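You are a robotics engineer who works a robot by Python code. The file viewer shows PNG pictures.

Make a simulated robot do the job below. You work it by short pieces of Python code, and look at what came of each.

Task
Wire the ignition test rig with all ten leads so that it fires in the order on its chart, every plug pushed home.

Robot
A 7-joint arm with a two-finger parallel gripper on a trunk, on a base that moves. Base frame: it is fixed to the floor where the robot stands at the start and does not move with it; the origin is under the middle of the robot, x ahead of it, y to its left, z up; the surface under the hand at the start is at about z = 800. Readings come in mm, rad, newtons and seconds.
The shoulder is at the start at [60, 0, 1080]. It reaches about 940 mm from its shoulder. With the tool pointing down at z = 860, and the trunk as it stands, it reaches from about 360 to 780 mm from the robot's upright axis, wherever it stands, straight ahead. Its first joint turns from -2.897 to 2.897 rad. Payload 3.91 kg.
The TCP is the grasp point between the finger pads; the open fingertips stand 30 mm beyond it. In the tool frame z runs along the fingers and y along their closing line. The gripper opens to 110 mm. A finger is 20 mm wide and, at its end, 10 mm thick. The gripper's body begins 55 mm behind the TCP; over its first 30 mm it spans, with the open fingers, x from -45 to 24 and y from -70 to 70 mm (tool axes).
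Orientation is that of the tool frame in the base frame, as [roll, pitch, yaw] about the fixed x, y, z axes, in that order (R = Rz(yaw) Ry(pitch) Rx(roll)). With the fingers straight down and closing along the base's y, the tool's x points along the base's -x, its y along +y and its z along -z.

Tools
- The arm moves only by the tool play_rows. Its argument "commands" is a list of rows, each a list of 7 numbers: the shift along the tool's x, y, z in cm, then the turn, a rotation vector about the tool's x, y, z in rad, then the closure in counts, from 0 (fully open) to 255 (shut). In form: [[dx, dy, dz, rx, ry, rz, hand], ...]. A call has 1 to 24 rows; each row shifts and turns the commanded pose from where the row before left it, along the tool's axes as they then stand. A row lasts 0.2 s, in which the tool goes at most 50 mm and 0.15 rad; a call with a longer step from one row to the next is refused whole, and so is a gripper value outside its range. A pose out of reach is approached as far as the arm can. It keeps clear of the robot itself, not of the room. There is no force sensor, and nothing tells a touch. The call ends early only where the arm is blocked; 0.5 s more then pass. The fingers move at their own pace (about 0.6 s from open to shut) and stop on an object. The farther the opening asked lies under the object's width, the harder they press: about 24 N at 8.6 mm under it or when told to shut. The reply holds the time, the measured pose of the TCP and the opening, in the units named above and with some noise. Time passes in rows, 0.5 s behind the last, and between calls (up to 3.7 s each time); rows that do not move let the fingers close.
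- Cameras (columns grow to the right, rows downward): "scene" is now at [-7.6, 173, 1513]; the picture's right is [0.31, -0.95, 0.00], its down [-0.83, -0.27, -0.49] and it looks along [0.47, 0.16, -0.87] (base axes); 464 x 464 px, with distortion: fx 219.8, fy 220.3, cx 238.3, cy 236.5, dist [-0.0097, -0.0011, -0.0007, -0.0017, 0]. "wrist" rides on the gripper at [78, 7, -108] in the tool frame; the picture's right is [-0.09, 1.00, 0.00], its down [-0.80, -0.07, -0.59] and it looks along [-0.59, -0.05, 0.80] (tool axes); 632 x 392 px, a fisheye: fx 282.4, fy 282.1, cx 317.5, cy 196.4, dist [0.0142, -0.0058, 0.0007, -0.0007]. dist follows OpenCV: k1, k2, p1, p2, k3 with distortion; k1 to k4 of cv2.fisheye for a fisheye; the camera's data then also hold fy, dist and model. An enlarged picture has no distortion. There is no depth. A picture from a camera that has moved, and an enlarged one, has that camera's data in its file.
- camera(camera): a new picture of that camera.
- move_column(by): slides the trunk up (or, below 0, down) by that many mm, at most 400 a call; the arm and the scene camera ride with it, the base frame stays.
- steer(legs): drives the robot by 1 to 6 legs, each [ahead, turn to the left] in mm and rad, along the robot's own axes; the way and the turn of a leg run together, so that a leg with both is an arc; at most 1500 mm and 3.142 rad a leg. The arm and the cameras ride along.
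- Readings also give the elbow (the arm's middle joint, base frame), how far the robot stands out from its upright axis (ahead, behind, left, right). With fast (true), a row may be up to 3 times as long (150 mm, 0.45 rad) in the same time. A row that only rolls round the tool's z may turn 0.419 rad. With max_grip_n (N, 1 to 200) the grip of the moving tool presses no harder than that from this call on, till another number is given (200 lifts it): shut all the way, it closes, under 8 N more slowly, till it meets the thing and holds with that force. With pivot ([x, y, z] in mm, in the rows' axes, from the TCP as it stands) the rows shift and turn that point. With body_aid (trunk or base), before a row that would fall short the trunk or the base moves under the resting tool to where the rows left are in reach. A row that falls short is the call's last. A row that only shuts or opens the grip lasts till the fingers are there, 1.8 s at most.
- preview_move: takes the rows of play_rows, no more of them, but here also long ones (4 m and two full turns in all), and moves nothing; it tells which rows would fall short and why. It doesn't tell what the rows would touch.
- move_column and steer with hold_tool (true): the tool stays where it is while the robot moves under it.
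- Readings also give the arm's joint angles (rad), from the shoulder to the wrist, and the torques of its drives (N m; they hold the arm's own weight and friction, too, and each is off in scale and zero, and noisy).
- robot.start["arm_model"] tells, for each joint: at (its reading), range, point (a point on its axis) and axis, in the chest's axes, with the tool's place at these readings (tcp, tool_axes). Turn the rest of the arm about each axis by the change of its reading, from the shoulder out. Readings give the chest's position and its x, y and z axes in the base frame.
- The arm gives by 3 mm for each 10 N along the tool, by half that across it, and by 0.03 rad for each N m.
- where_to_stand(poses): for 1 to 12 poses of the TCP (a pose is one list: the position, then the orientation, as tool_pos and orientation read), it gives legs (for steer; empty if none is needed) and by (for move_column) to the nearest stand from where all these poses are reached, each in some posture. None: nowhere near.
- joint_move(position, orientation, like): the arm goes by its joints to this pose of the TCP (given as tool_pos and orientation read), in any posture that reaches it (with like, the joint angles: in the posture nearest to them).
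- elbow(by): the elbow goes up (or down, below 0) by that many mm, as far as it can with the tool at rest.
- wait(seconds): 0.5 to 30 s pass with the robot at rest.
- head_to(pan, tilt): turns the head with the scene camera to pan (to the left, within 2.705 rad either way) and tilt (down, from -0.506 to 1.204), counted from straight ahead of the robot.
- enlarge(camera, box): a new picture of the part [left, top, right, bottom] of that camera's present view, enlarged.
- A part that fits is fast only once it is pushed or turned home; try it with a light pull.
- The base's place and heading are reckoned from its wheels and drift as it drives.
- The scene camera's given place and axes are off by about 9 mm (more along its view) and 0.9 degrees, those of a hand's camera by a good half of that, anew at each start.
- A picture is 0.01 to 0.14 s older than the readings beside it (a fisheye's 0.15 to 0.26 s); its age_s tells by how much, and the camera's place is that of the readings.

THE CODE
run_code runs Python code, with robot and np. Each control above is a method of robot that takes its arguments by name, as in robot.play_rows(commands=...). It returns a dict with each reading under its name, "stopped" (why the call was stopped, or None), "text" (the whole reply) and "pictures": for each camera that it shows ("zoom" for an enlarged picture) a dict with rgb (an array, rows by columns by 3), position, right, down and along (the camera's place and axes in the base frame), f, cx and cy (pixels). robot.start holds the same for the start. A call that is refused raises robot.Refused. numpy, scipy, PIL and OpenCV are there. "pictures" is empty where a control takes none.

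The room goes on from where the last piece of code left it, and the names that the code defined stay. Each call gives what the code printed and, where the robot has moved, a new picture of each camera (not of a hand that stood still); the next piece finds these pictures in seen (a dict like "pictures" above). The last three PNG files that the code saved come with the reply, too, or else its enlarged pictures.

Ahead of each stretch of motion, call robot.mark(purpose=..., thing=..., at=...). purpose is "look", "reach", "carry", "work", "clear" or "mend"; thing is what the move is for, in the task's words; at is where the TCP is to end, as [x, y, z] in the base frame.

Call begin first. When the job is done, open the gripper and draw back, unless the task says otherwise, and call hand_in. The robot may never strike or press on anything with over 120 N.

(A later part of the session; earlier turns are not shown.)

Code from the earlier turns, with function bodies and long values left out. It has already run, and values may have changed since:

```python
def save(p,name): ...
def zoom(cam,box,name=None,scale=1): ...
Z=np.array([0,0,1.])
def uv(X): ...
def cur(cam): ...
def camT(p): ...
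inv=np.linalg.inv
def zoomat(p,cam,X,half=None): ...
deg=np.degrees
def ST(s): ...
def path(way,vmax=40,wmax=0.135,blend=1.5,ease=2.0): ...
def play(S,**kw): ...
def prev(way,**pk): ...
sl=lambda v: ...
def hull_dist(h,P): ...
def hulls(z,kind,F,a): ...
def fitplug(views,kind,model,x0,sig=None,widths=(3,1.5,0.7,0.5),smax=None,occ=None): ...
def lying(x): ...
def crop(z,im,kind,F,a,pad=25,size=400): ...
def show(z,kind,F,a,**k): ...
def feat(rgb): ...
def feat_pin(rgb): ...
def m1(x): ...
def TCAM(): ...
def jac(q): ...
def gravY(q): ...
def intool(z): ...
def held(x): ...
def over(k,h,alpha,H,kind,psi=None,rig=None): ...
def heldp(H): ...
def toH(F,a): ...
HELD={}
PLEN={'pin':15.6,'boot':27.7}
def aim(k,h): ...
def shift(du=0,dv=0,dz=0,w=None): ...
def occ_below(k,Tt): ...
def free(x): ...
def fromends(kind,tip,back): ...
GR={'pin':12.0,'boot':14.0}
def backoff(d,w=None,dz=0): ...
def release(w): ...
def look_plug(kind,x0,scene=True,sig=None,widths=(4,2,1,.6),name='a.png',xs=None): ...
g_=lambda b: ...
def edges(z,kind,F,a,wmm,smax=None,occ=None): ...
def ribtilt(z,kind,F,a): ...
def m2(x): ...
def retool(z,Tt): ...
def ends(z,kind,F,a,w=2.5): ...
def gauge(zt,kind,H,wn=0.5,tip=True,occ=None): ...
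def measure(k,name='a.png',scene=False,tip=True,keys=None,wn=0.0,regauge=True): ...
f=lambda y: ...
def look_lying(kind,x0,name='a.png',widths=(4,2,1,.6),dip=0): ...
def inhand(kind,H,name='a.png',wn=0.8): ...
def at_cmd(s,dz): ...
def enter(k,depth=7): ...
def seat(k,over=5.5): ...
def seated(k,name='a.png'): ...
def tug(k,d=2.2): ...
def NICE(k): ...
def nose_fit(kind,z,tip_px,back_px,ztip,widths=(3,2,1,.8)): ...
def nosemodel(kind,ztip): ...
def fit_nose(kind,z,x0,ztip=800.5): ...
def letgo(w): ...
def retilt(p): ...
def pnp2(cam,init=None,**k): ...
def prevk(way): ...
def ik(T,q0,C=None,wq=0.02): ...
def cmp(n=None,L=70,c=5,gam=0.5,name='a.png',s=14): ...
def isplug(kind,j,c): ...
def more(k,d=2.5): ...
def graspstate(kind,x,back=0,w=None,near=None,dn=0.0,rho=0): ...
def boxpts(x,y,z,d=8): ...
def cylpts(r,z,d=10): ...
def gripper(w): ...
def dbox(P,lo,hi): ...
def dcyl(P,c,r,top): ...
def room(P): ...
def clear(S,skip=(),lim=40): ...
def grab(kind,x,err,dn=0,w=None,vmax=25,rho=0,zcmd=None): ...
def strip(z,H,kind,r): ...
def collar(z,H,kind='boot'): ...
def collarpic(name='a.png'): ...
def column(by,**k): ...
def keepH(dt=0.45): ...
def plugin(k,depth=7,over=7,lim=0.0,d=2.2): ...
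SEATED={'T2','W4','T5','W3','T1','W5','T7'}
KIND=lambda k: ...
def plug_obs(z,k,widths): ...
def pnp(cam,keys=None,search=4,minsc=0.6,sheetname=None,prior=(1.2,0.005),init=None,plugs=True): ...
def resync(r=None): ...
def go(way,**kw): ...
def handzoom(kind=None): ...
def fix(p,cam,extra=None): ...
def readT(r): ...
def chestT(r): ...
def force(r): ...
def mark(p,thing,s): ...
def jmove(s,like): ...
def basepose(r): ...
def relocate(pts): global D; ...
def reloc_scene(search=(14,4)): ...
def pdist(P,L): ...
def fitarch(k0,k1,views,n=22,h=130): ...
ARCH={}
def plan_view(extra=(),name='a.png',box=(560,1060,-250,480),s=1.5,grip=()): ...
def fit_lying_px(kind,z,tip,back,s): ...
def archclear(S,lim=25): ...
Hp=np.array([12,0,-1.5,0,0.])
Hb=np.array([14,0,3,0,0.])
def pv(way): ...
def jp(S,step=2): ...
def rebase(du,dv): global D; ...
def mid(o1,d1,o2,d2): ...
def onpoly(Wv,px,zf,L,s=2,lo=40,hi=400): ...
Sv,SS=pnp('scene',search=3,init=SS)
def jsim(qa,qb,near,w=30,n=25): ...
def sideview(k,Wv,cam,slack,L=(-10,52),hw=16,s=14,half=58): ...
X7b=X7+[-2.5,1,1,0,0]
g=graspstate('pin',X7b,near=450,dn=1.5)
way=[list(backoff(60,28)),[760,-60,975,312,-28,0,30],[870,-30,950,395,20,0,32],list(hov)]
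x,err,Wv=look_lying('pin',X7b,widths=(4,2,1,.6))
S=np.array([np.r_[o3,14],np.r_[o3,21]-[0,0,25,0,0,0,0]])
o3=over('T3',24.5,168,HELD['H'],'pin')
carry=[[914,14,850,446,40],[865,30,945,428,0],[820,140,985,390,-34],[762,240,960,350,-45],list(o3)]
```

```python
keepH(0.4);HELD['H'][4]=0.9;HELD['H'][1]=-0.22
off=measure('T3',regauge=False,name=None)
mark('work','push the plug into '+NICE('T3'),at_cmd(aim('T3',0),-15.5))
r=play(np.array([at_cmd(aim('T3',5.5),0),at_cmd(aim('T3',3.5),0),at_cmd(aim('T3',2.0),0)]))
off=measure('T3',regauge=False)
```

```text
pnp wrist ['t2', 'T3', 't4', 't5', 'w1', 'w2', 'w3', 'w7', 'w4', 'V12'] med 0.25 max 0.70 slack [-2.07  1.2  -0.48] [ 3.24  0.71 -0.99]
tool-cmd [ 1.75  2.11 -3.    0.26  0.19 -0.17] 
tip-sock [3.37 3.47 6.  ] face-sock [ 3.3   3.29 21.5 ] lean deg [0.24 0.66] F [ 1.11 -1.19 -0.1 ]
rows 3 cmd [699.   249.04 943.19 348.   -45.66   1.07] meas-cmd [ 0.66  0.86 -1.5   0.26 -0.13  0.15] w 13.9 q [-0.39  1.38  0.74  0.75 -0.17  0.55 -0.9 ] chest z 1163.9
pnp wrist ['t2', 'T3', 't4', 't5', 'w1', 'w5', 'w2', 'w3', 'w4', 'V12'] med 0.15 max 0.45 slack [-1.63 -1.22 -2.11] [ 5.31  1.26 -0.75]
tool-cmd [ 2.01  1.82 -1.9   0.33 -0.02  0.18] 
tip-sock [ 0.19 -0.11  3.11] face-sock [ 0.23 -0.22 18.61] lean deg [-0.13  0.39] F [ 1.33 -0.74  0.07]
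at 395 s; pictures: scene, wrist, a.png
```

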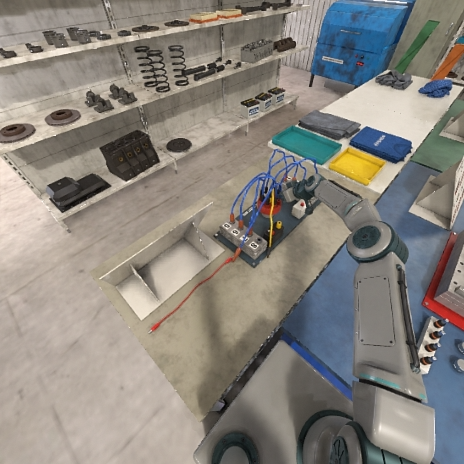

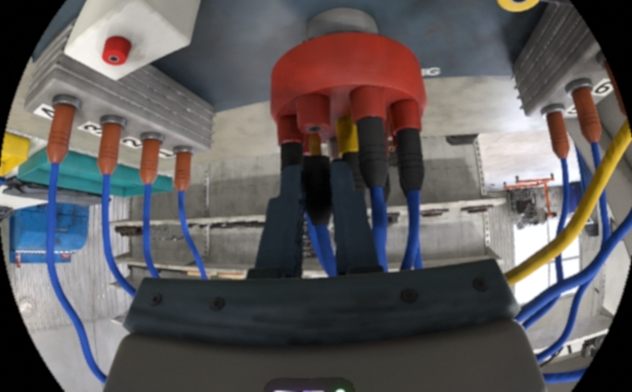

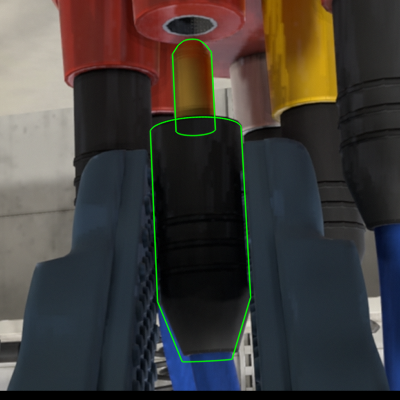

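```python
if enter('T3',6): print('gap',seat('T3',8.5))
else: print('did not enter');measure('T3',regauge=False)
```

```text
rows 5 cmd [698.74 249.33 934.09 348.   -45.46   0.72] meas-cmd [ 1.66 -0.16  1.21  0.18 -0.1   0.31] w 13.9 q [-0.39  1.4   0.74  0.73 -0.17  0.55 -0.9 ] chest z 1163.2
pnp wrist ['t2', 't4', 't5', 'w1', 'w5', 'w2', 'w3', 'V12', 'CY'] med 0.22 max 0.48 slack [-2.78 -0.06 -2.08] [ 3.31  1.52 -0.93]
tool-cmd [2.38 1.5  0.03 0.29 0.09 0.35] 
tip-sock [ 0.43 -0.27 -4.07] face-sock [ 0.39 -0.31 11.43] lean deg [0.14 0.14] F [-0.15  0.36  2.09]
rows 5 cmd [698.74 249.33 916.09 348.   -45.46   0.72] meas-cmd [ 0.57  1.25 10.    0.11 -0.62  0.3 ] w 13.9 q [-0.39  1.43  0.75  0.71 -0.16  0.54 -0.92] chest z 1163.5
slip 0.21
pnp wrist ['t4', 't5', 'w1', 'w5', 'w2', 'w3', 'w4', 'V12', 'CY'] med 0.29 max 0.56 slack [-2.55 -0.07 -1.23] [3.23 3.69 0.02]
tool-cmd [ 2.64  1.61  7.46  0.29 -0.5   0.24] 
tip-sock [  0.4   -0.14 -14.83] face-sock [ 0.52 -0.18  0.67] lean deg [-0.46  0.16] F [ 0.26 -1.94 12.89]
gap 0.6740575794378856
at 397 s; pictures: scene, wrist, a.png
```

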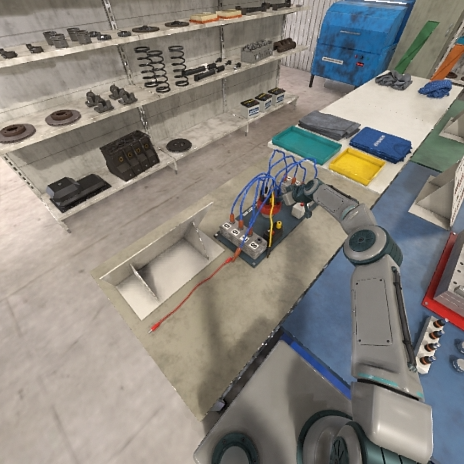

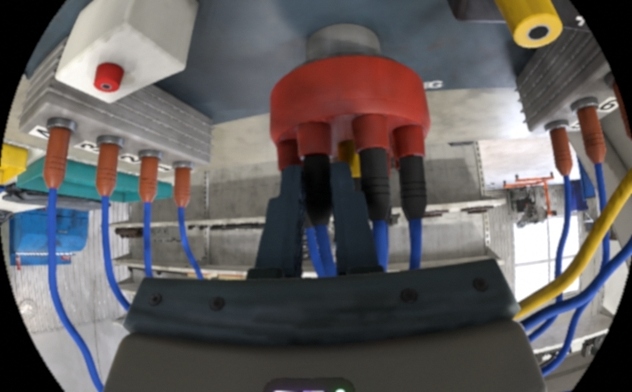

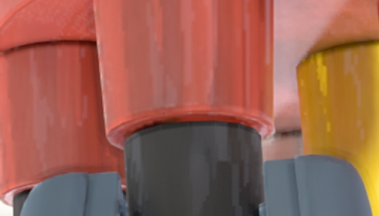

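```python
print('gap',more('T3',3.5))
```

```text
rows 1 cmd [698.74 249.33 912.59 348.   -45.46   0.72] meas-cmd [ 0.62  1.37 13.49 -0.02 -0.85  0.26] w 13.9 q [-0.39  1.43  0.76  0.71 -0.16  0.54 -0.93] chest z 1163.7
slip -0.00
pnp wrist ['t4', 't5', 'w1', 'w2', 'w3', 'w4', 'V12', 'CY'] med 0.28 max 0.48 slack [-1.62 -0.29 -1.09] [ 6.41  1.24 -0.44]
tool-cmd [ 2.63  1.66 10.24  0.26 -0.56  0.23] 
tip-sock [  0.36  -0.1  -15.54] face-sock [ 0.5  -0.14 -0.04] lean deg [-0.52  0.15] F [ 0.74 -2.22 17.8 ]
gap -0.04484326369492919
at 398 s; pictures: scene, wrist, a.png
```

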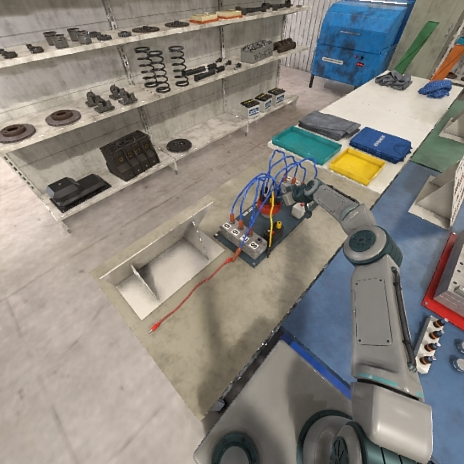

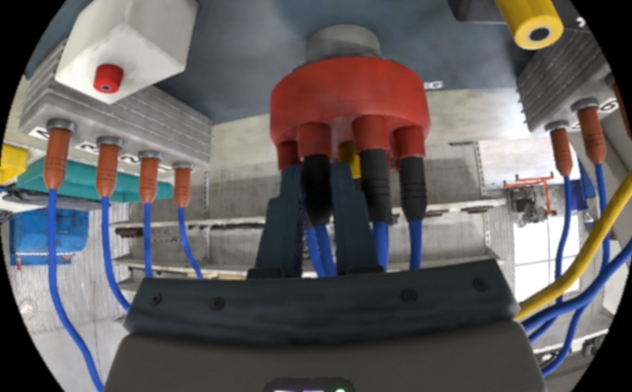

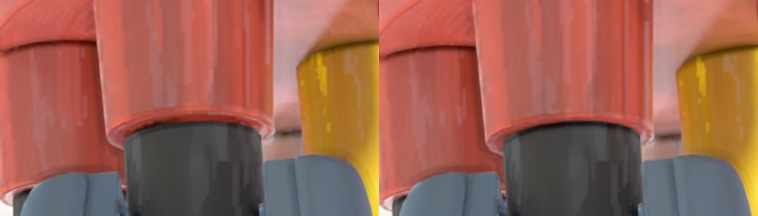

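```python
print('gap',more('T3',2.0))
print('gap after pull',tug('T3',5.5))
Sv,SS=pnp('scene',search=3,init=SS)
z=zoom('scene',[216,238,254,276],'b.png',1.5)
```

```text
rows 1 cmd [698.74 249.33 910.59 348.   -45.46   0.72] meas-cmd [ 0.69  1.35 15.41 -0.02 -0.91  0.26] w 13.9 q [-0.39  1.43  0.76  0.71 -0.16  0.54 -0.93] chest z 1163.6
slip 0.00
pnp wrist ['t4', 't5', 'w1', 'w2', 'w3', 'w4', 'V12', 'CY'] med 0.29 max 0.51 slack [-1.92 -1.79 -0.95] [ 5.68  2.57 -0.03]
tool-cmd [ 2.71  1.64 12.19  0.23 -0.81  0.23] 
tip-sock [  0.32  -0.09 -15.58] face-sock [ 0.53 -0.14 -0.08] lean deg [-0.77  0.2 ] F [-0.15 -2.59 19.56]
gap -0.08318571128722851
rows 2 cmd [698.74 249.33 930.18 348.   -45.46   0.72] meas-cmd [ 1.23  0.18 -3.38  0.22  0.7   0.12] w 13.9 q [-0.41  1.41  0.73  0.71 -0.17  0.56 -0.9 ] chest z 1162.1
slip 0.01
pnp wrist ['t4', 't5', 'w1', 'w5', 'w2', 'w3', 'V12', 'CY'] med 0.30 max 0.45 slack [-2.4  -3.86 -0.44] [ 0.68  0.9  -0.05]
tool-cmd [ 2.12  1.76 -7.37  0.27  0.77  0.13] 
tip-sock [  0.48  -0.17 -15.61] face-sock [ 0.27 -0.11 -0.12] lean deg [ 0.76 -0.22] F [ 2.61  0.09 -9.47]
gap after pull -0.11565274822214633
pnp scene ['W8', 'V12', 'CY', 'CP'] med 0.18 max 0.28 slack [ 7.24  2.76 -3.01] [ 0.41 -1.23  0.35]
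at 399 s; pictures: scene, wrist, a.png, b.png
```

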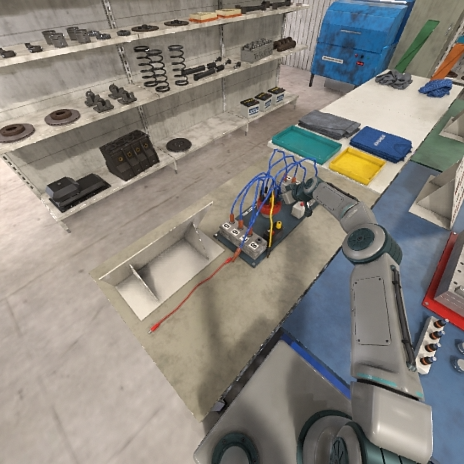

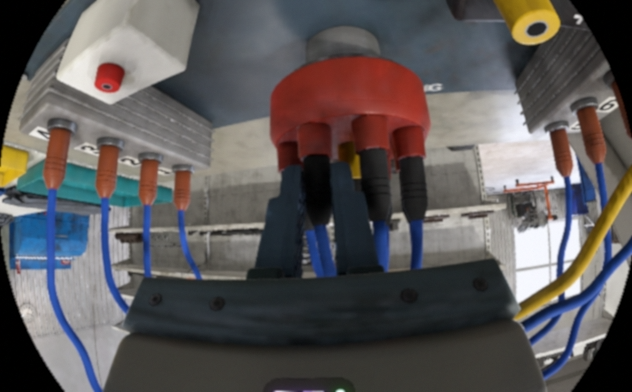

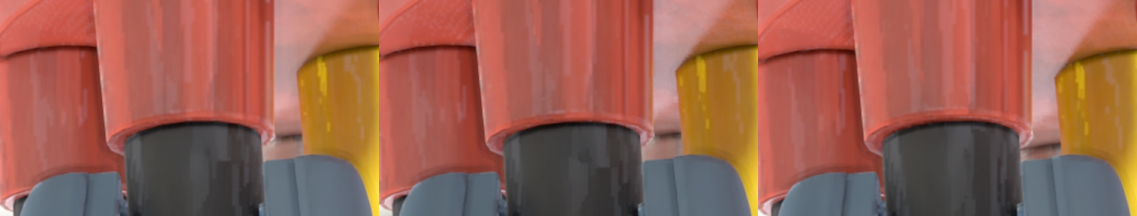

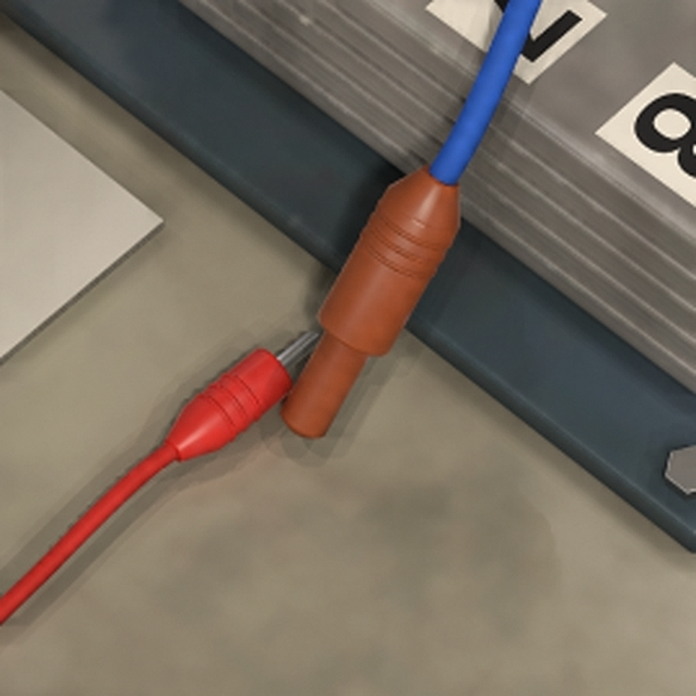

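```python
SEATED.add('T3')
zf=fix(z,'scene',SS);c=nose_fit('boot',zf,(303/1.5,422/1.5),(443/1.5,175/1.5),802);print(c)
BP=fit_nose('boot',zf,c[0],802);save(show(zf,'boot',*free(BP),pad=60),'a.png');BP[3]%=360
F_,a_=free(BP)
ARCH[('Hf','x')]=np.array([(699,252,950),(702,246,995),(708,222,1018),(715,172,1018),(725,110,990),(730,50,940),(729,0,890),uv(F_-44*a_),uv(F_)],float)
hv=graspstate('boot',BP,back=55,near=270);gb=graspstate('boot',BP,near=270,dn=-3,w=32);print(hv);clear([gb]);archclear([gb],lim=40)
b=backoff(22,21);b[2]-=3
way=[list(b),[785,245,958,348,-44,0,24],[865,130,1005,325,-20,0,34],[820,-60,965,282,-3,0,38],[738,-80,900,266,0,0,38],list(hv)]
S=path(way,wmax=.14);clear(S,lim=30);archclear(S,lim=40);jp(S,2)
o=over('W8',PLEN['boot']+11,110,Hb,'boot')
carry=[[728,-68,890,266,-8],[750,-35,960,278,-32],[764,25,960,288,-45],list(o)]
print(pv(way+[gb]+carry)['text'])
```

```text
[array([723.55, -65.41, 823.74, -94.12,  51.89]), array([715.02, -56.07, 805.98, -74.49,   8.28])]
plug [723.15 -65.93 822.97 -91.69  49.36] (289, 0.100628569242108, 0.7162629757785467)
[723.29 -61.   888.43 268.31  -4.36   0.    38.  ]
clearances {'fingers-table': (32, 0), 'fingers-bankR': (22, 0)}
arches {'fingers-Hf': (12, 0), 'body-Hf': (38, 0)}
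clearances {'fingers-towers': (17, 0), 'fingers-plugs': (0, 0)}
arches {'fingers-T2': (26, 0), 'fingers-T5': (38, 0), 'fingers-Yf': (36, 0), 'body-Yf': (17, 0), 'fingers-T4': (8, 0), 'fingers-Hf': (5, 0), 'body-Hf': (18, 0)}
0 [707. 248. 934. 348. -45.] [-0.36  1.37  0.74  0.8  -0.16  0.52 -0.9 ] 0.0
2 [767. 243. 955. 348. -44.] [-0.21  1.24  0.75  1.08 -0.16  0.46 -0.9 ] 0.0
4 [814. 203. 975. 340. -35.] [-0.26  0.98  0.54  1.37 -0.12  0.38 -0.64] 0.0
6 [851. 148. 997. 329. -24.] [-0.44  0.76  0.3   1.56 -0.11  0.46 -0.31] 0.0
8 [855.  87. 996. 315. -16.] [-0.68  0.68  0.11  1.65 -0.11  0.53  0.05] 0.0
10 [840.  23. 982. 301. -10.] [-0.89  0.67 -0.02  1.69 -0.08  0.61  0.41] 0.0
12 [823. -40. 968. 286.  -5.] [-1.04  0.69 -0.08  1.7  -0.01  0.69  0.7 ] 0.0
14 [778. -70. 932. 274.  -1.] [-1.12  0.82 -0.1   1.56  0.08  0.75  0.94] 0.0
16 [729. -66. 893. 268.  -3.] [-1.19  0.98 -0.14  1.36  0.09  0.78  1.08] 0.0
17 [723. -61. 888. 268.  -4.] [-1.19  1.   -0.15  1.33  0.08  0.78  1.09] 0.0
every row is in reach
at 399 s; pictures: scene, wrist, a.png
```

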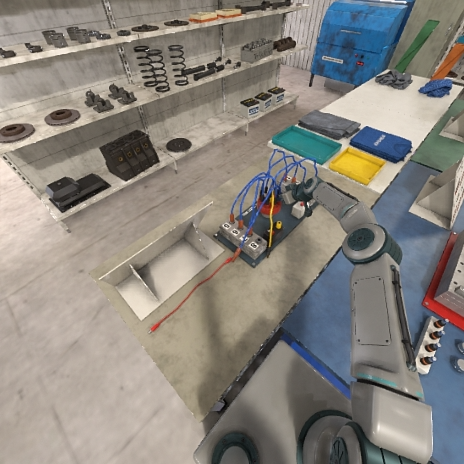

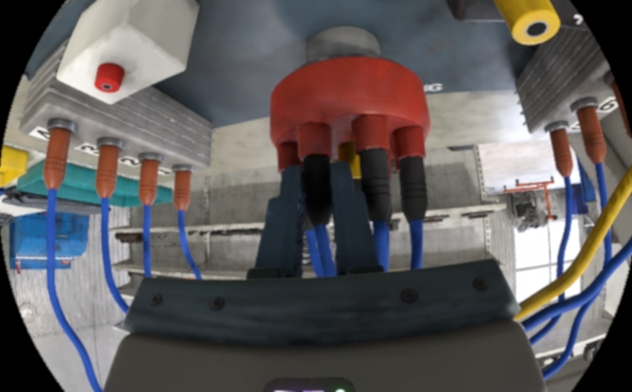

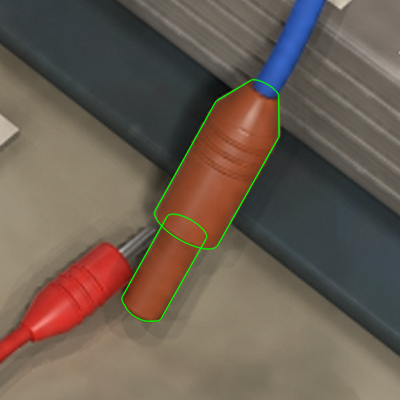

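```python
mark('clear','pin plug in its cap tower',way[1])
HELD['d']=5.5;letgo(20.5)
b=backoff(22,20.5);b[2]-=3;way[0]=list(b)
mark('reach','boot of the lead for cylinder 8',gb)
r=go(way,vmax=38,wmax=0.14)
x,err=look_plug('boot',BP,scene=False,sig=[8,8,3,10,12],widths=(6,4,2,1,.6))
zc=zoom('scene',[205,135,325,265],'c.png',2)
```

```text
rows 2 cmd [698.74 249.33 924.68 348.   -45.46   0.72] meas-cmd [-2.43 -1.57  0.97  0.24  0.02  0.03] w 21.1 q [-0.4   1.42  0.74  0.71 -0.17  0.56 -0.91] chest z 1162.8
rows 18 cmd [723.29 -61.   888.43 268.31  -4.36   0.  ] meas-cmd [ 1.69 -0.25 -1.04 -0.34 -0.17  0.09] w 37.9 q [-1.19  1.01 -0.14  1.32  0.07  0.79  1.11] chest z 1162.6
plug [716.76 -61.06 822.76 267.46  53.51] (285, 0.062075929951904, 0.7543859649122807) tool-cmd [ 0.16  0.98 -0.74 -0.33 -0.14  0.04]
at 404 s; pictures: scene, wrist, a.png, c.png
```

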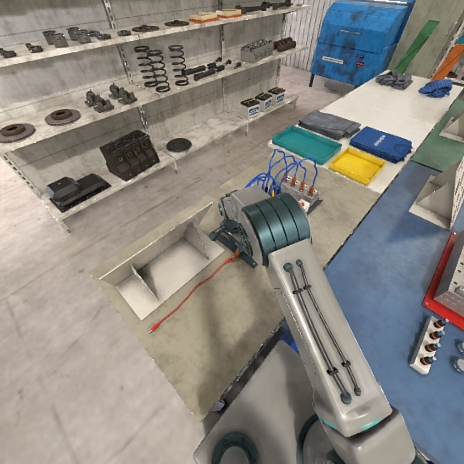

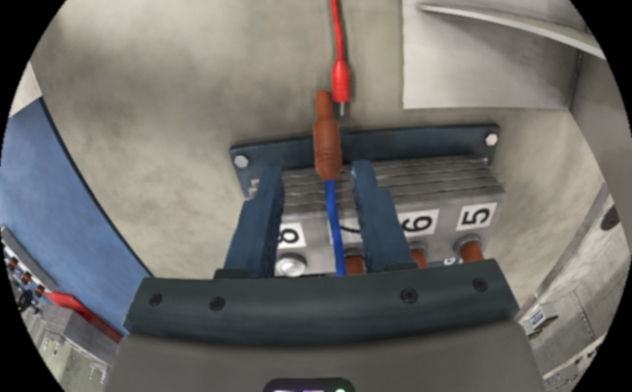

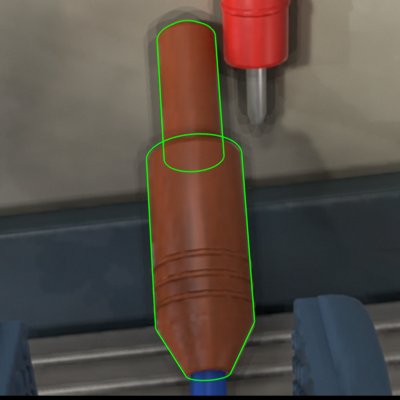

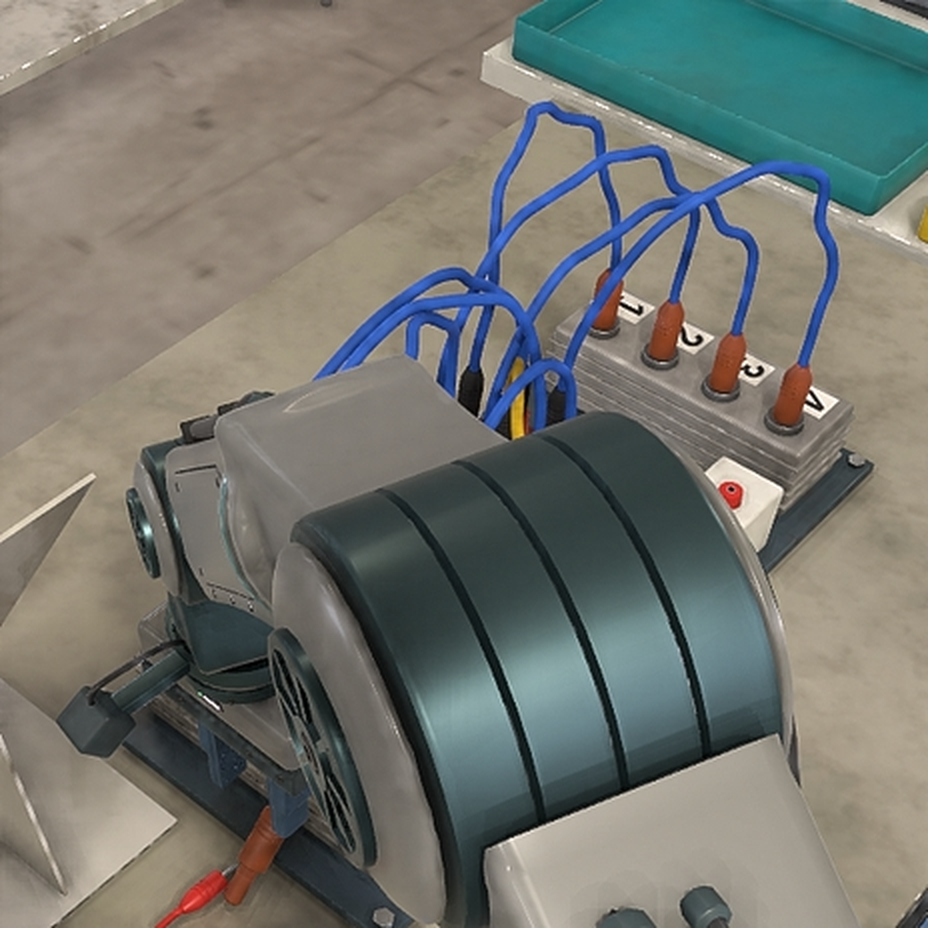

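```python
ZR2=fix(zoom('wrist',[306,52,378,124],'b.png'),'wrist');ERR2=err.copy();XB2=x.copy()
r=grab('boot',x,err*[.8,.8,1,0,0,0],dn=-3,w=32)
inhand('boot',[14,0,3,0,0],wn=0.6)
print(ribtilt(HELD['zt0'],'boot',*held(HELD['H'])))
o=over('W8',PLEN['boot']+11,108,HELD['H'],'boot');o[:3]+=[0,0.5,1.5]
carry=[[720,-66,890,268,-10],[745,-38,955,278,-32],[764,22,958,287,-45],list(o)]
S=path(carry,vmax=20);S[:,6]=18;ARCH.pop(('Hf','x'));clear(S,lim=40);archclear(S,lim=45);jp(S,3);prev(carry)
S=[np.r_[o,27]-[0,0,39,0,0,0,0]];clear(S);archclear(S,lim=40)
```

```text
rows 6 cmd [717.11 -51.12 832.98 267.46  -8.51   0.  ] meas-cmd [-0.5  -0.81 -0.43  0.14 -0.14  0.26] w 18.5 q [-1.23  1.13 -0.19  1.26  0.04  0.7   1.17] chest z 1162.6
F [ 0.98 -0.38  0.98]
in hand [16.12  0.07  5.68  1.72  0.79] tip n 6.51 left [ 0.01 -0.  ] (0.1778239660811521, 0.5540983606557377)
(np.float64(3.0), 0.76)
clearances {'fingers-table': (37, 0), 'fingers-bankR': (19, 0), 'fingers-plugs': (27, 13)}
arches {'fingers-T6': (26, 13), 'fingers-Yf': (41, 13)}
0 [717. -52. 837. 268.  -9.] [-1.23  1.12 -0.19  1.27  0.04  0.7   1.16] 0.0
3 [721. -63. 886. 268. -11.] [-1.28  1.01 -0.22  1.36  0.02  0.72  1.18] 0.0
6 [739. -45. 938. 275. -26.] [-1.48  0.9  -0.44  1.56 -0.15  0.53  1.27] 0.0
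9 [757.  -1. 957. 284. -40.] [-1.64  0.93 -0.68  1.73 -0.28  0.23  1.32] 0.0
12 [762.  39. 936. 288. -46.] [-1.67  1.07 -0.8   1.75 -0.29  0.03  1.35] 0.0
13 [762.  41. 932. 288. -47.] [-1.67  1.08 -0.81  1.74 -0.29  0.02  1.35] 0.0
10 every row is in reach
clearances {'fingers-bankR': (15, 0), 'fingers-towers': (10, 0), 'fingers-plugs': (17, 0)}
arches {'fingers-T6': (28, 0), 'fingers-Yf': (23, 0)}
at 406 s; pictures: scene, wrist, b.png, a.png
```

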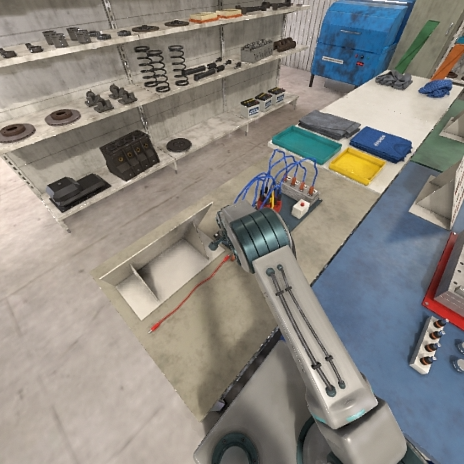

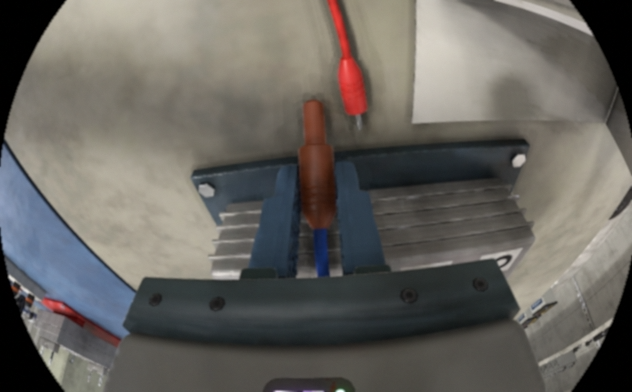

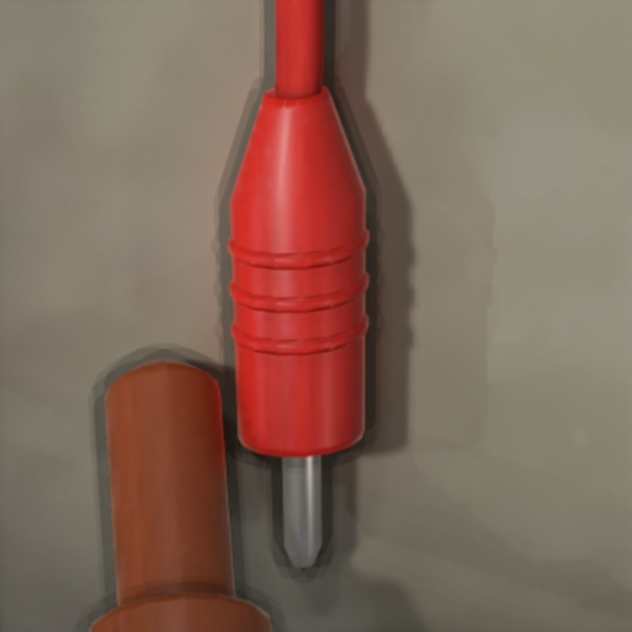

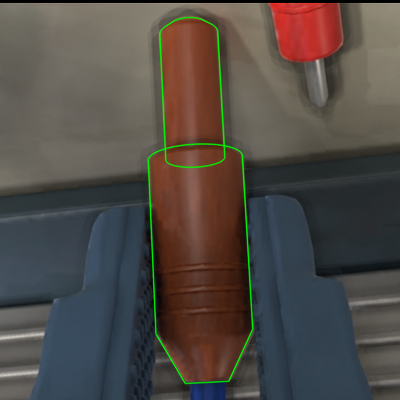

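```python
Wv=fix(cur('wrist'),'wrist');Tt=camT(Wv)@inv(TCAM());ZR3=fix(zoom('wrist',[316,50,392,134]),'wrist');TT3=Tt.copy()
zt=HELD['zt0'];ims=[]
zs=fix(zoom('scene',[216,238,254,276]),'scene',SS)
for H0 in([16,0,5.7,1.7,0.5],[15,0,4.3,4.5,0.5],[14,0,3,6.5,0.5]):
    H=gauge(zt,'boot',H0,0.6);F,a=held(H);Fw=Tt[:3,:3]@F+Tt[:3,3];aw=Tt[:3,:3]@a
    print('rib',ribtilt(zt,'boot',F,a),'tip',uv(Fw+aw*PLEN['boot']),'dip',deg(np.arcsin(-aw[2])));ims.append(show(zt,'boot',F,a,size=400))
save(np.hstack(ims),'a.png');save(show(zs,'boot',Fw,aw,pad=60,size=500),'b.png')
```

```text
in hand [16.12  0.07  5.68  1.69  0.79] tip n 6.50 left [-0.02  0.  ] (0.17952947346087855, 0.5544554455445545)
rib (np.float64(3.0), 0.76) tip [715.1  -81.46 801.9 ] dip 51.99078100316812
in hand [16.32  0.06  4.45  4.6   0.7 ] tip n 6.67 left [ 0.01 -0.  ] (0.16869878795369528, 0.6091205211726385)
rib (np.float64(0.0), 0.83) tip [715.14 -81.67 801.89] dip 49.085459257243414
in hand [16.38  0.07  3.7   6.95  0.69] tip n 7.06 left [-0.03  0.  ] (0.16305644919801343, 0.6201298701298701)
rib (np.float64(-2.5), 0.86) tip [715.13 -81.95 802.16] dip 46.732334580928395
at 406 s; pictures: a.png, b.png
```

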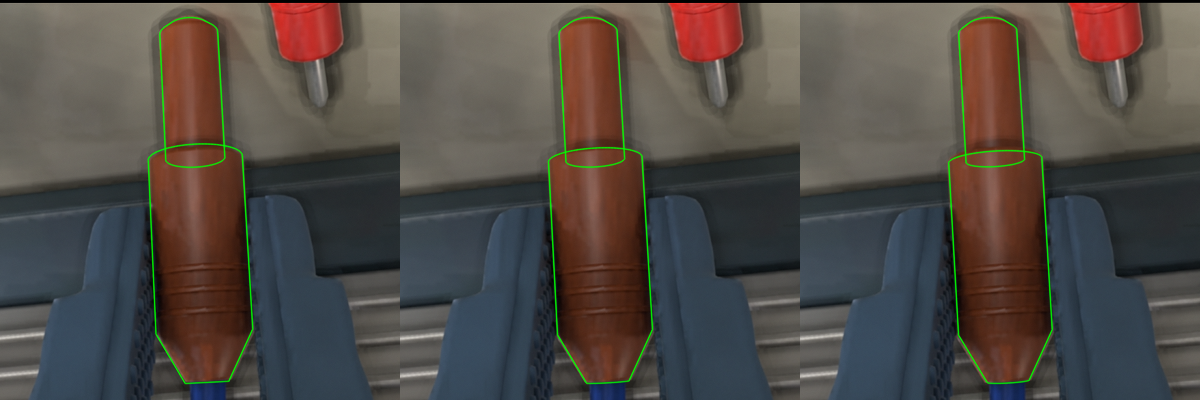

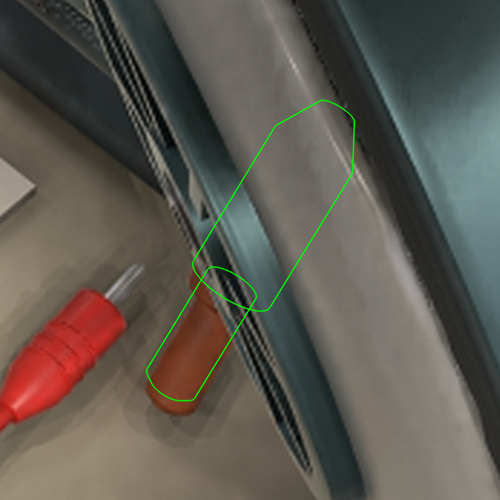

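```python
H=np.array([16.32,0.06,4.45,4.6,0.6]);HELD.update(H=H,H0=H.copy())
o=over('W8',PLEN['boot']+11,108,HELD['H'],'boot');o[:3]+=[0,0.5,1.5];print(o)
carry=[[720,-66,890,268,-10],[745,-38,957,278,-34],[763,24,960,287,-49],list(o)]
mark('carry','boot of the lead for cylinder 8 to socket 8',o)
r=go(carry,vmax=32)
HELD.pop('slack',None)
off=measure('W8',scene=False,wn=0.3);cmp(L=90,c=6,s=11,name='b.png');print(ribtilt(HELD['zt'],'boot',*held(HELD['H'])))
```

```text
[762.44  39.3  932.34 288.   -49.6    0.6 ]
rows 11 cmd [762.44  39.3  932.34 288.   -49.6    0.6 ] meas-cmd [ 0.04  0.93  0.27  0.04 -0.14 -0.02] w 18.5 q [-1.73  1.14 -0.88  1.77 -0.3  -0.02  1.44] chest z 1162.6
pnp wrist ['t7', 'w5', 'w6', 'w7', 'w4', 'W8', 'V12', 'CP'] med 0.24 max 0.43 slack [ 0.06 -0.79 -2.32] [ 2.75 -0.2  -3.44]
in hand [16.28 -0.01  3.91  3.8  -0.1 ] tip n 5.74 left [-0.02 -0.  ] (0.12729602686512553, 0.6870229007633588)
tool-cmd [ 0.41 -0.5  -1.8   0.11  0.05  0.16] 
tip-sock [ 0.64  1.01 10.79] face-sock [ 0.36  0.54 38.42] lean deg [0.58 0.97] F [ 1.16 -0.44  0.47]
(np.float64(2.0), 0.78)
at 408 s; pictures: scene, wrist, a.png, b.png
```

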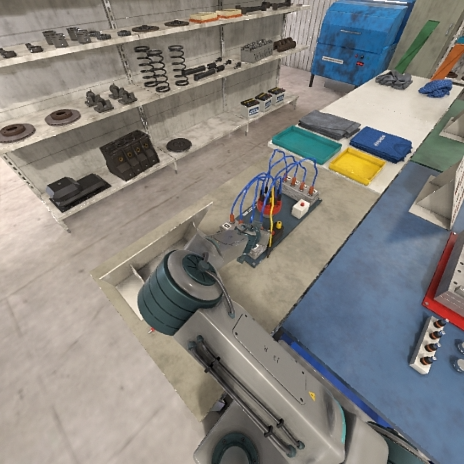

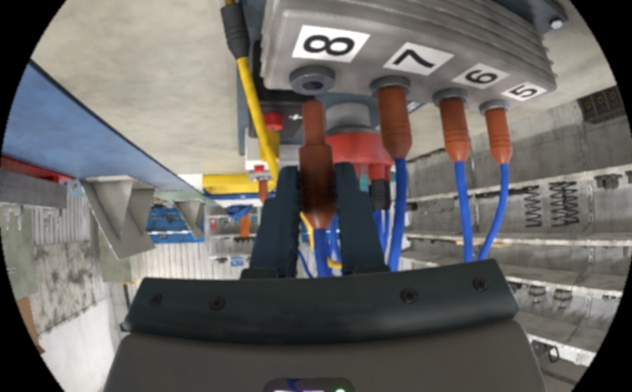

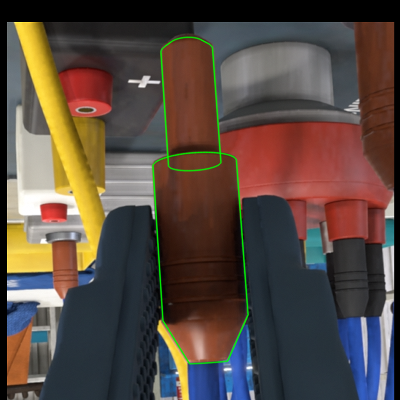

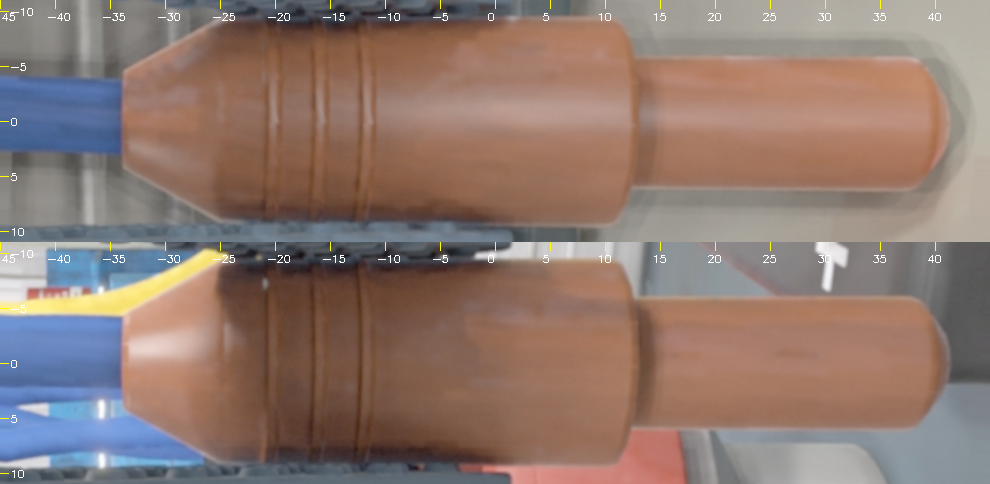

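```python
HELD['H']=np.array([16.3,0,4.3,4.7,0.0]);off=measure('W8',regauge=False,name=None)
if enter('W8',9):
    print('gap',seat('W8',10.5))
else: print('did not enter');measure('W8',regauge=False)
```

```text
pnp wrist ['t7', 'w5', 'w6', 'w7', 'w4', 'W8', 'V12', 'CP'] med 0.22 max 0.43 slack [ 0.07 -0.77 -2.31] [ 2.81 -0.21 -3.46]
tool-cmd [ 0.4  -0.49 -1.79  0.11  0.06  0.16] 
tip-sock [ 0.84  0.21 10.74] face-sock [ 0.47  0.17 38.38] lean deg [0.77 0.09] F [ 1.16 -0.44  0.47]
rows 6 cmd [762.21  39.15 912.61 288.   -49.76  -0.16] meas-cmd [-0.18  0.26  0.27  0.15 -0.15  0.06] w 18.5 q [-1.74  1.19 -0.88  1.76 -0.27 -0.06  1.46] chest z 1162.6
pnp wrist ['t7', 'w5', 'w6', 'V12', 'CP'] med 0.11 max 0.15 slack [-1.85  0.9  -3.11] [ 2.95  2.29 -2.37]
tool-cmd [ 1.5  -1.38  0.46  0.22 -0.03  0.05] 
tip-sock [ 1.01 -0.85 -6.75] face-sock [ 1.07 -0.88 20.89] lean deg [-0.13  0.05] F [-0.51  0.79  0.07]
rows 7 cmd [762.21  39.15 883.47 288.   -49.76  -0.16] meas-cmd [-0.95 -0.1  11.18  0.06 -0.84 -0.19] w 18.5 q [-1.75  1.25 -0.89  1.74 -0.23 -0.08  1.48] chest z 1162.3
slip -0.05
pnp wrist ['t7', 'w6', 'w7', 'CP'] med 0.08 max 0.14 slack [-1.   -1.14 -2.75] [ 2.76  0.35 -4.29]
tool-cmd [ 1.06 -1.62  8.3   0.12 -0.74  0.  ] 
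tip-sock [  0.36  -0.59 -28.03] face-sock [ 0.55 -0.93 -0.4 ] lean deg [-0.4   0.71] F [ 0.79  0.48 21.89]
gap -0.3981663888065441
at 411 s; pictures: scene, wrist, a.png
```

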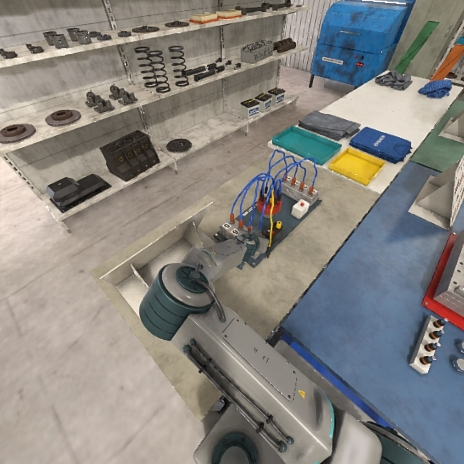

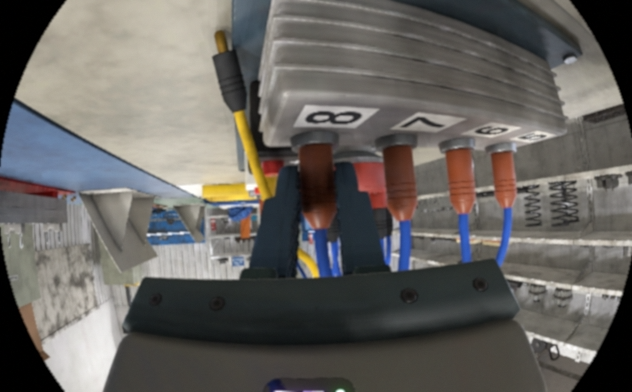

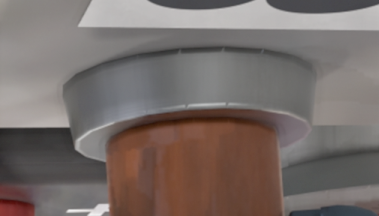

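```python
print('gap after pull',tug('W8',4.5))
Wv=fix(cur('wrist'),'wrist',HELD['slack']);zw=fix(zoom('wrist',[180,20,280,120]),'wrist',HELD['slack'])
Sv,SS=pnp('scene',search=3,init=SS);zs=fix(zoom('scene',[252,232,286,266]),'scene',SS)
YP0=np.array([814,41,814,310,62.])
YP,e=fitplug([zw],'pin',free,YP0,sig=[6,6,2,15,10],widths=(6,4,2,1,.6));print(YP,e)
save(np.hstack([show(zw,'pin',*free(YP),pad=60),show(zs,'pin',*free(YP),pad=60)]),'b.png')
```

```text
rows 2 cmd [762.21  39.15 898.07 288.   -49.76  -0.16] meas-cmd [-0.24  0.91 -4.73  0.12  0.19  0.14] w 18.5 q [-1.73  1.23 -0.87  1.75 -0.25 -0.07  1.46] chest z 1163.4
slip -0.04
pnp wrist ['t7', 'w6', 'CP'] med 0.01 max 0.01 slack [-1.05 -2.4  -2.19] [-8.48  1.05  0.62]
tool-cmd [ 0.85 -1.22 -6.31  0.24 -0.27  0.03] 
tip-sock [  0.29  -0.53 -27.99] face-sock [ 0.4  -0.66 -0.35] lean deg [-0.22  0.27] F [-0.99 -0.85 -8.95]
gap after pull -0.35476918717722583
pnp scene ['V12', 'CY', 'CP'] med 0.21 max 0.28 slack [ 6.88  2.87 -3.3 ] [ 0.38 -0.89  0.43]
[815.5   41.4  811.07 304.48  62.66] (219, 0.034334977894625765, 0.9452054794520548)
at 412 s; pictures: scene, wrist, a.png, b.png
```

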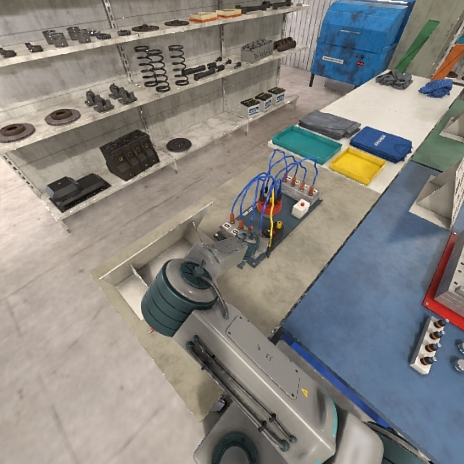

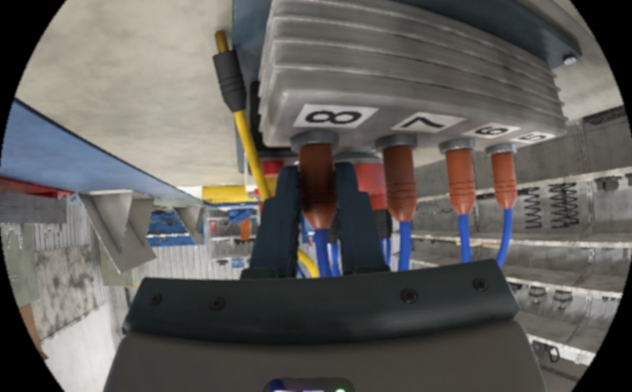

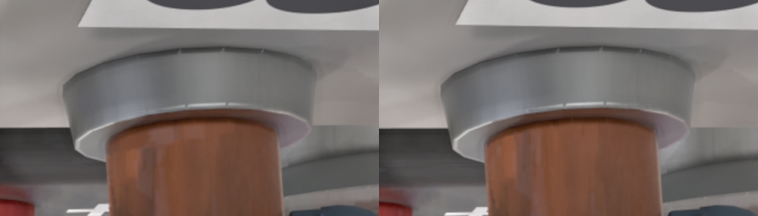

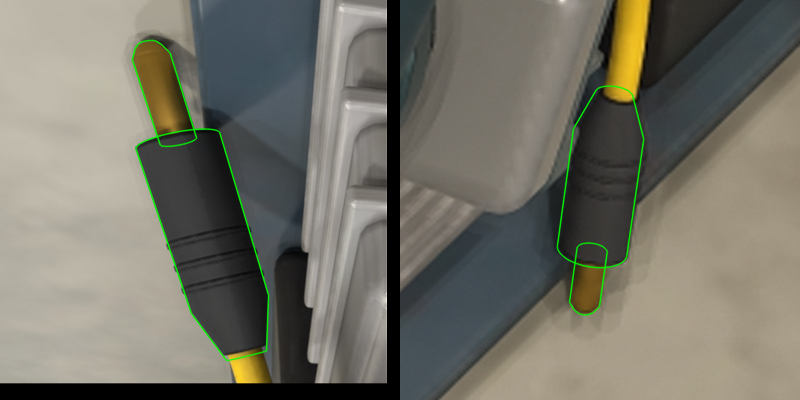

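```python
SEATED.add('W8')
t_=np.linspace(0,np.pi,22);A_=np.array([699,252,950.]);B_=np.array([764,36,920.])
ARCH[('T3','W8')]=A_+(B_-A_)*((1-np.cos(t_))/2)[:,None]+145*np.sin(t_)[:,None]*Z
YP,e=fitplug([zw,zs],'pin',free,YP,sig=[6,6,2,15,10],widths=(2,1,.6));print(YP,e)
for rho in(-30,-40,-50,-60):
    g=graspstate('pin',YP,near=330,dn=-1.5,rho=rho,w=26);print(rho,g);S=[g,graspstate('pin',YP,back=50,near=330,dn=-2,rho=rho,w=30)];clear(S,lim=30);archclear(S,lim=40)
for al in(140,155,170):
    o=over('CY',24.5,al,Hp,'pin');S=[np.r_[o,14],np.r_[o,22]-[0,0,25,0,0,0,0]];print(al);clear(S,lim=30);archclear(S,lim=40)
```

```text
[815.54  41.96 810.71 303.    61.57] (336, 0.059859905913631, 0.8541666666666666)
-30 [811.18  47.3  820.65 329.92 -19.88 -13.77  26.  ]
clearances {'fingers-table': (13, 0), 'fingers-bankR': (0, 0), 'fingers-towers': (16, 0), 'fingers-coil': (16, 0), 'fingers-plugs': (19, 0)}
arches {'fingers-Yf': (9, 0), 'body-Yf': (35, 0), 'body-T3': (38, 0)}
-40 [811.07  47.07 820.72 339.43 -22.48 -17.82  26.  ]
clearances {'fingers-table': (11, 0), 'fingers-bankR': (3, 0), 'fingers-towers': (19, 0), 'fingers-coil': (14, 0), 'fingers-plugs': (23, 0)}
arches {'fingers-Yf': (9, 0), 'body-Yf': (35, 0)}
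-50 [811.01  46.84 820.8  349.35 -25.81 -21.39  26.  ]
clearances {'fingers-table': (10, 0), 'fingers-bankR': (7, 0), 'fingers-towers': (23, 0), 'fingers-coil': (13, 0), 'fingers-plugs': (26, 0)}
arches {'fingers-Yf': (9, 0), 'body-Yf': (35, 0)}
-60 [810.98  46.6  820.91 359.72 -29.85 -24.35  26.  ]
clearances {'fingers-table': (8, 0), 'fingers-bankR': (10, 0), 'fingers-towers': (26, 0), 'fingers-coil': (11, 0), 'fingers-plugs': (29, 0), 'body-coil': (28, 0)}
arches {'fingers-Yf': (9, 0), 'body-Yf': (35, 0)}
140
clearances {'fingers-towers': (6, 1)}
arches {'fingers-Yf': (13, 1), 'body-T3': (16, 0)}
155
clearances {'fingers-towers': (6, 1)}
arches {'fingers-Yf': (19, 1), 'body-T3': (33, 0)}
170
clearances {'fingers-towers': (6, 1)}
arches {'fingers-Yf': (24, 0)}
at 412 s; pictures: none, as the robot has not moved
```

```python
GR['pin']=16.0;YP[2]+=1.5
gy=graspstate('pin',YP,near=350,dn=-1.5,rho=-53,w=26);hv=graspstate('pin',YP,back=50,near=350,dn=0,rho=-53,w=30);print(gy,hv);clear([gy],lim=30)
way=[list(backoff(60,27)),[835,-25,950,315,-35,-8,30],[858,25,895,345,-28,-20,30],list(hv)]
S=path(way,vmax=20);clear(S[2:],lim=30);archclear(S[2:],lim=40);jp(S,3)
oy=over('CY',28,165,[16,0,1.5,0,0],'pin')
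print(pv(way+[gy,[835,55,880,350,-32,-15],[830,125,955,346,-42,-3],oy])['text'])
```

```text
[809.96  48.36 825.85 352.41 -26.95 -22.35  26.  ] [836.1   62.15 867.5  352.41 -26.95 -22.35  30.  ]
clearances {'fingers-table': (14, 0), 'fingers-bankR': (7, 0), 'fingers-towers': (22, 0), 'fingers-coil': (10, 0), 'fingers-plugs': (26, 0)}
clearances {'fingers-plugs': (17, 0), 'fingers-coil': (25, 14)}
arches {'fingers-T3': (18, 0), 'fingers-Yf': (28, 14)}
0 [763.  36. 901. 288. -50.] [-1.75  1.22 -0.88  1.76 -0.24 -0.07  1.46] 0.0
3 [777.  -1. 933. 289. -49.] [-1.84  1.12 -0.91  1.9  -0.26 -0.08  1.44] 0.0
6 [815. -18. 945. 306. -40.] [-1.64  0.85 -0.77  2.1  -0.6  -0.39  1.32] 0.0
9 [842.  -9. 933. 325. -33.] [-1.31  0.8  -0.64  2.07 -1.17 -0.66  1.37] 0.0
12 [855.  24. 897. 343. -28.] [-1.08  0.98 -0.63  1.79 -1.57 -1.    1.42] 0.0
15 [838.  59. 870. 352. -27.] [-0.99  1.14 -0.62  1.49 -1.71 -1.15  1.5 ] 0.0
16 [836.  62. 868. 352. -27.] [-0.98  1.16 -0.62  1.46 -1.72 -1.16  1.51] 0.0
every row is in reach
at 412 s; pictures: scene, wrist
```

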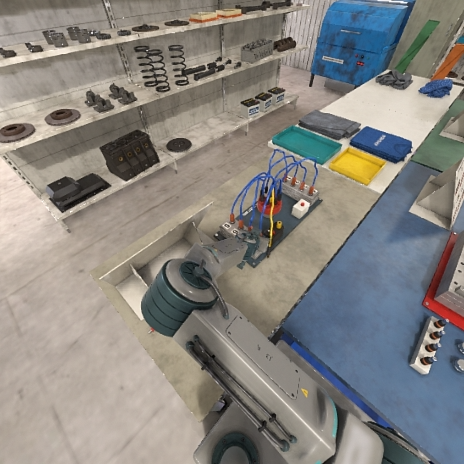

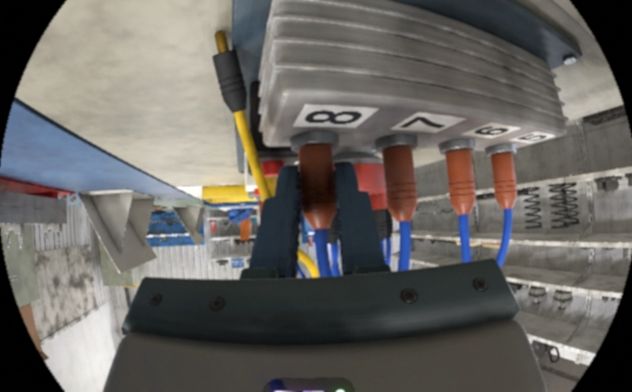

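```python
mark('clear','boot in socket 8',backoff(55))
HELD['d']=4.0;letgo(27)
way[0]=list(backoff(60,27))
mark('reach','free plug of the yellow lead',gy)
r=go(way,vmax=34,wmax=0.135)
x,err=look_plug('pin',YP,scene=False,sig=[5,5,3,4,3],widths=(4,2,1,.6))
print(ribtilt(fix(zoomat(fix(cur('wrist'),'wrist'),'wrist',free(x)[0]-10*free(x)[1],50),'wrist'),'pin',*free(x)))
```

```text
rows 2 cmd [762.21  39.15 894.07 288.   -49.76  -0.16] meas-cmd [ 1.16 -0.06  0.32  0.12  0.08 -0.16] w 27.4 q [-1.73  1.23 -0.88  1.75 -0.24 -0.08  1.46] chest z 1162.4
rows 15 cmd [836.1   62.15 867.5  352.41 -26.95 -22.35] meas-cmd [ 0.9  -0.42 -0.96 -0.07  0.25 -0.18] w 29.5 q [-0.93  1.13 -0.54  1.47 -1.79 -1.11  1.52] chest z 1162.9
plug [813.58  43.05 812.26 301.12  61.12] (89, 0.07990870933243507, 0.9101123595505618) tool-cmd [ 2.2   0.63 -0.56 -0.21  0.38 -0.13]
(np.float64(3.0), 0.82)
at 416 s; pictures: scene, wrist, a.png
```

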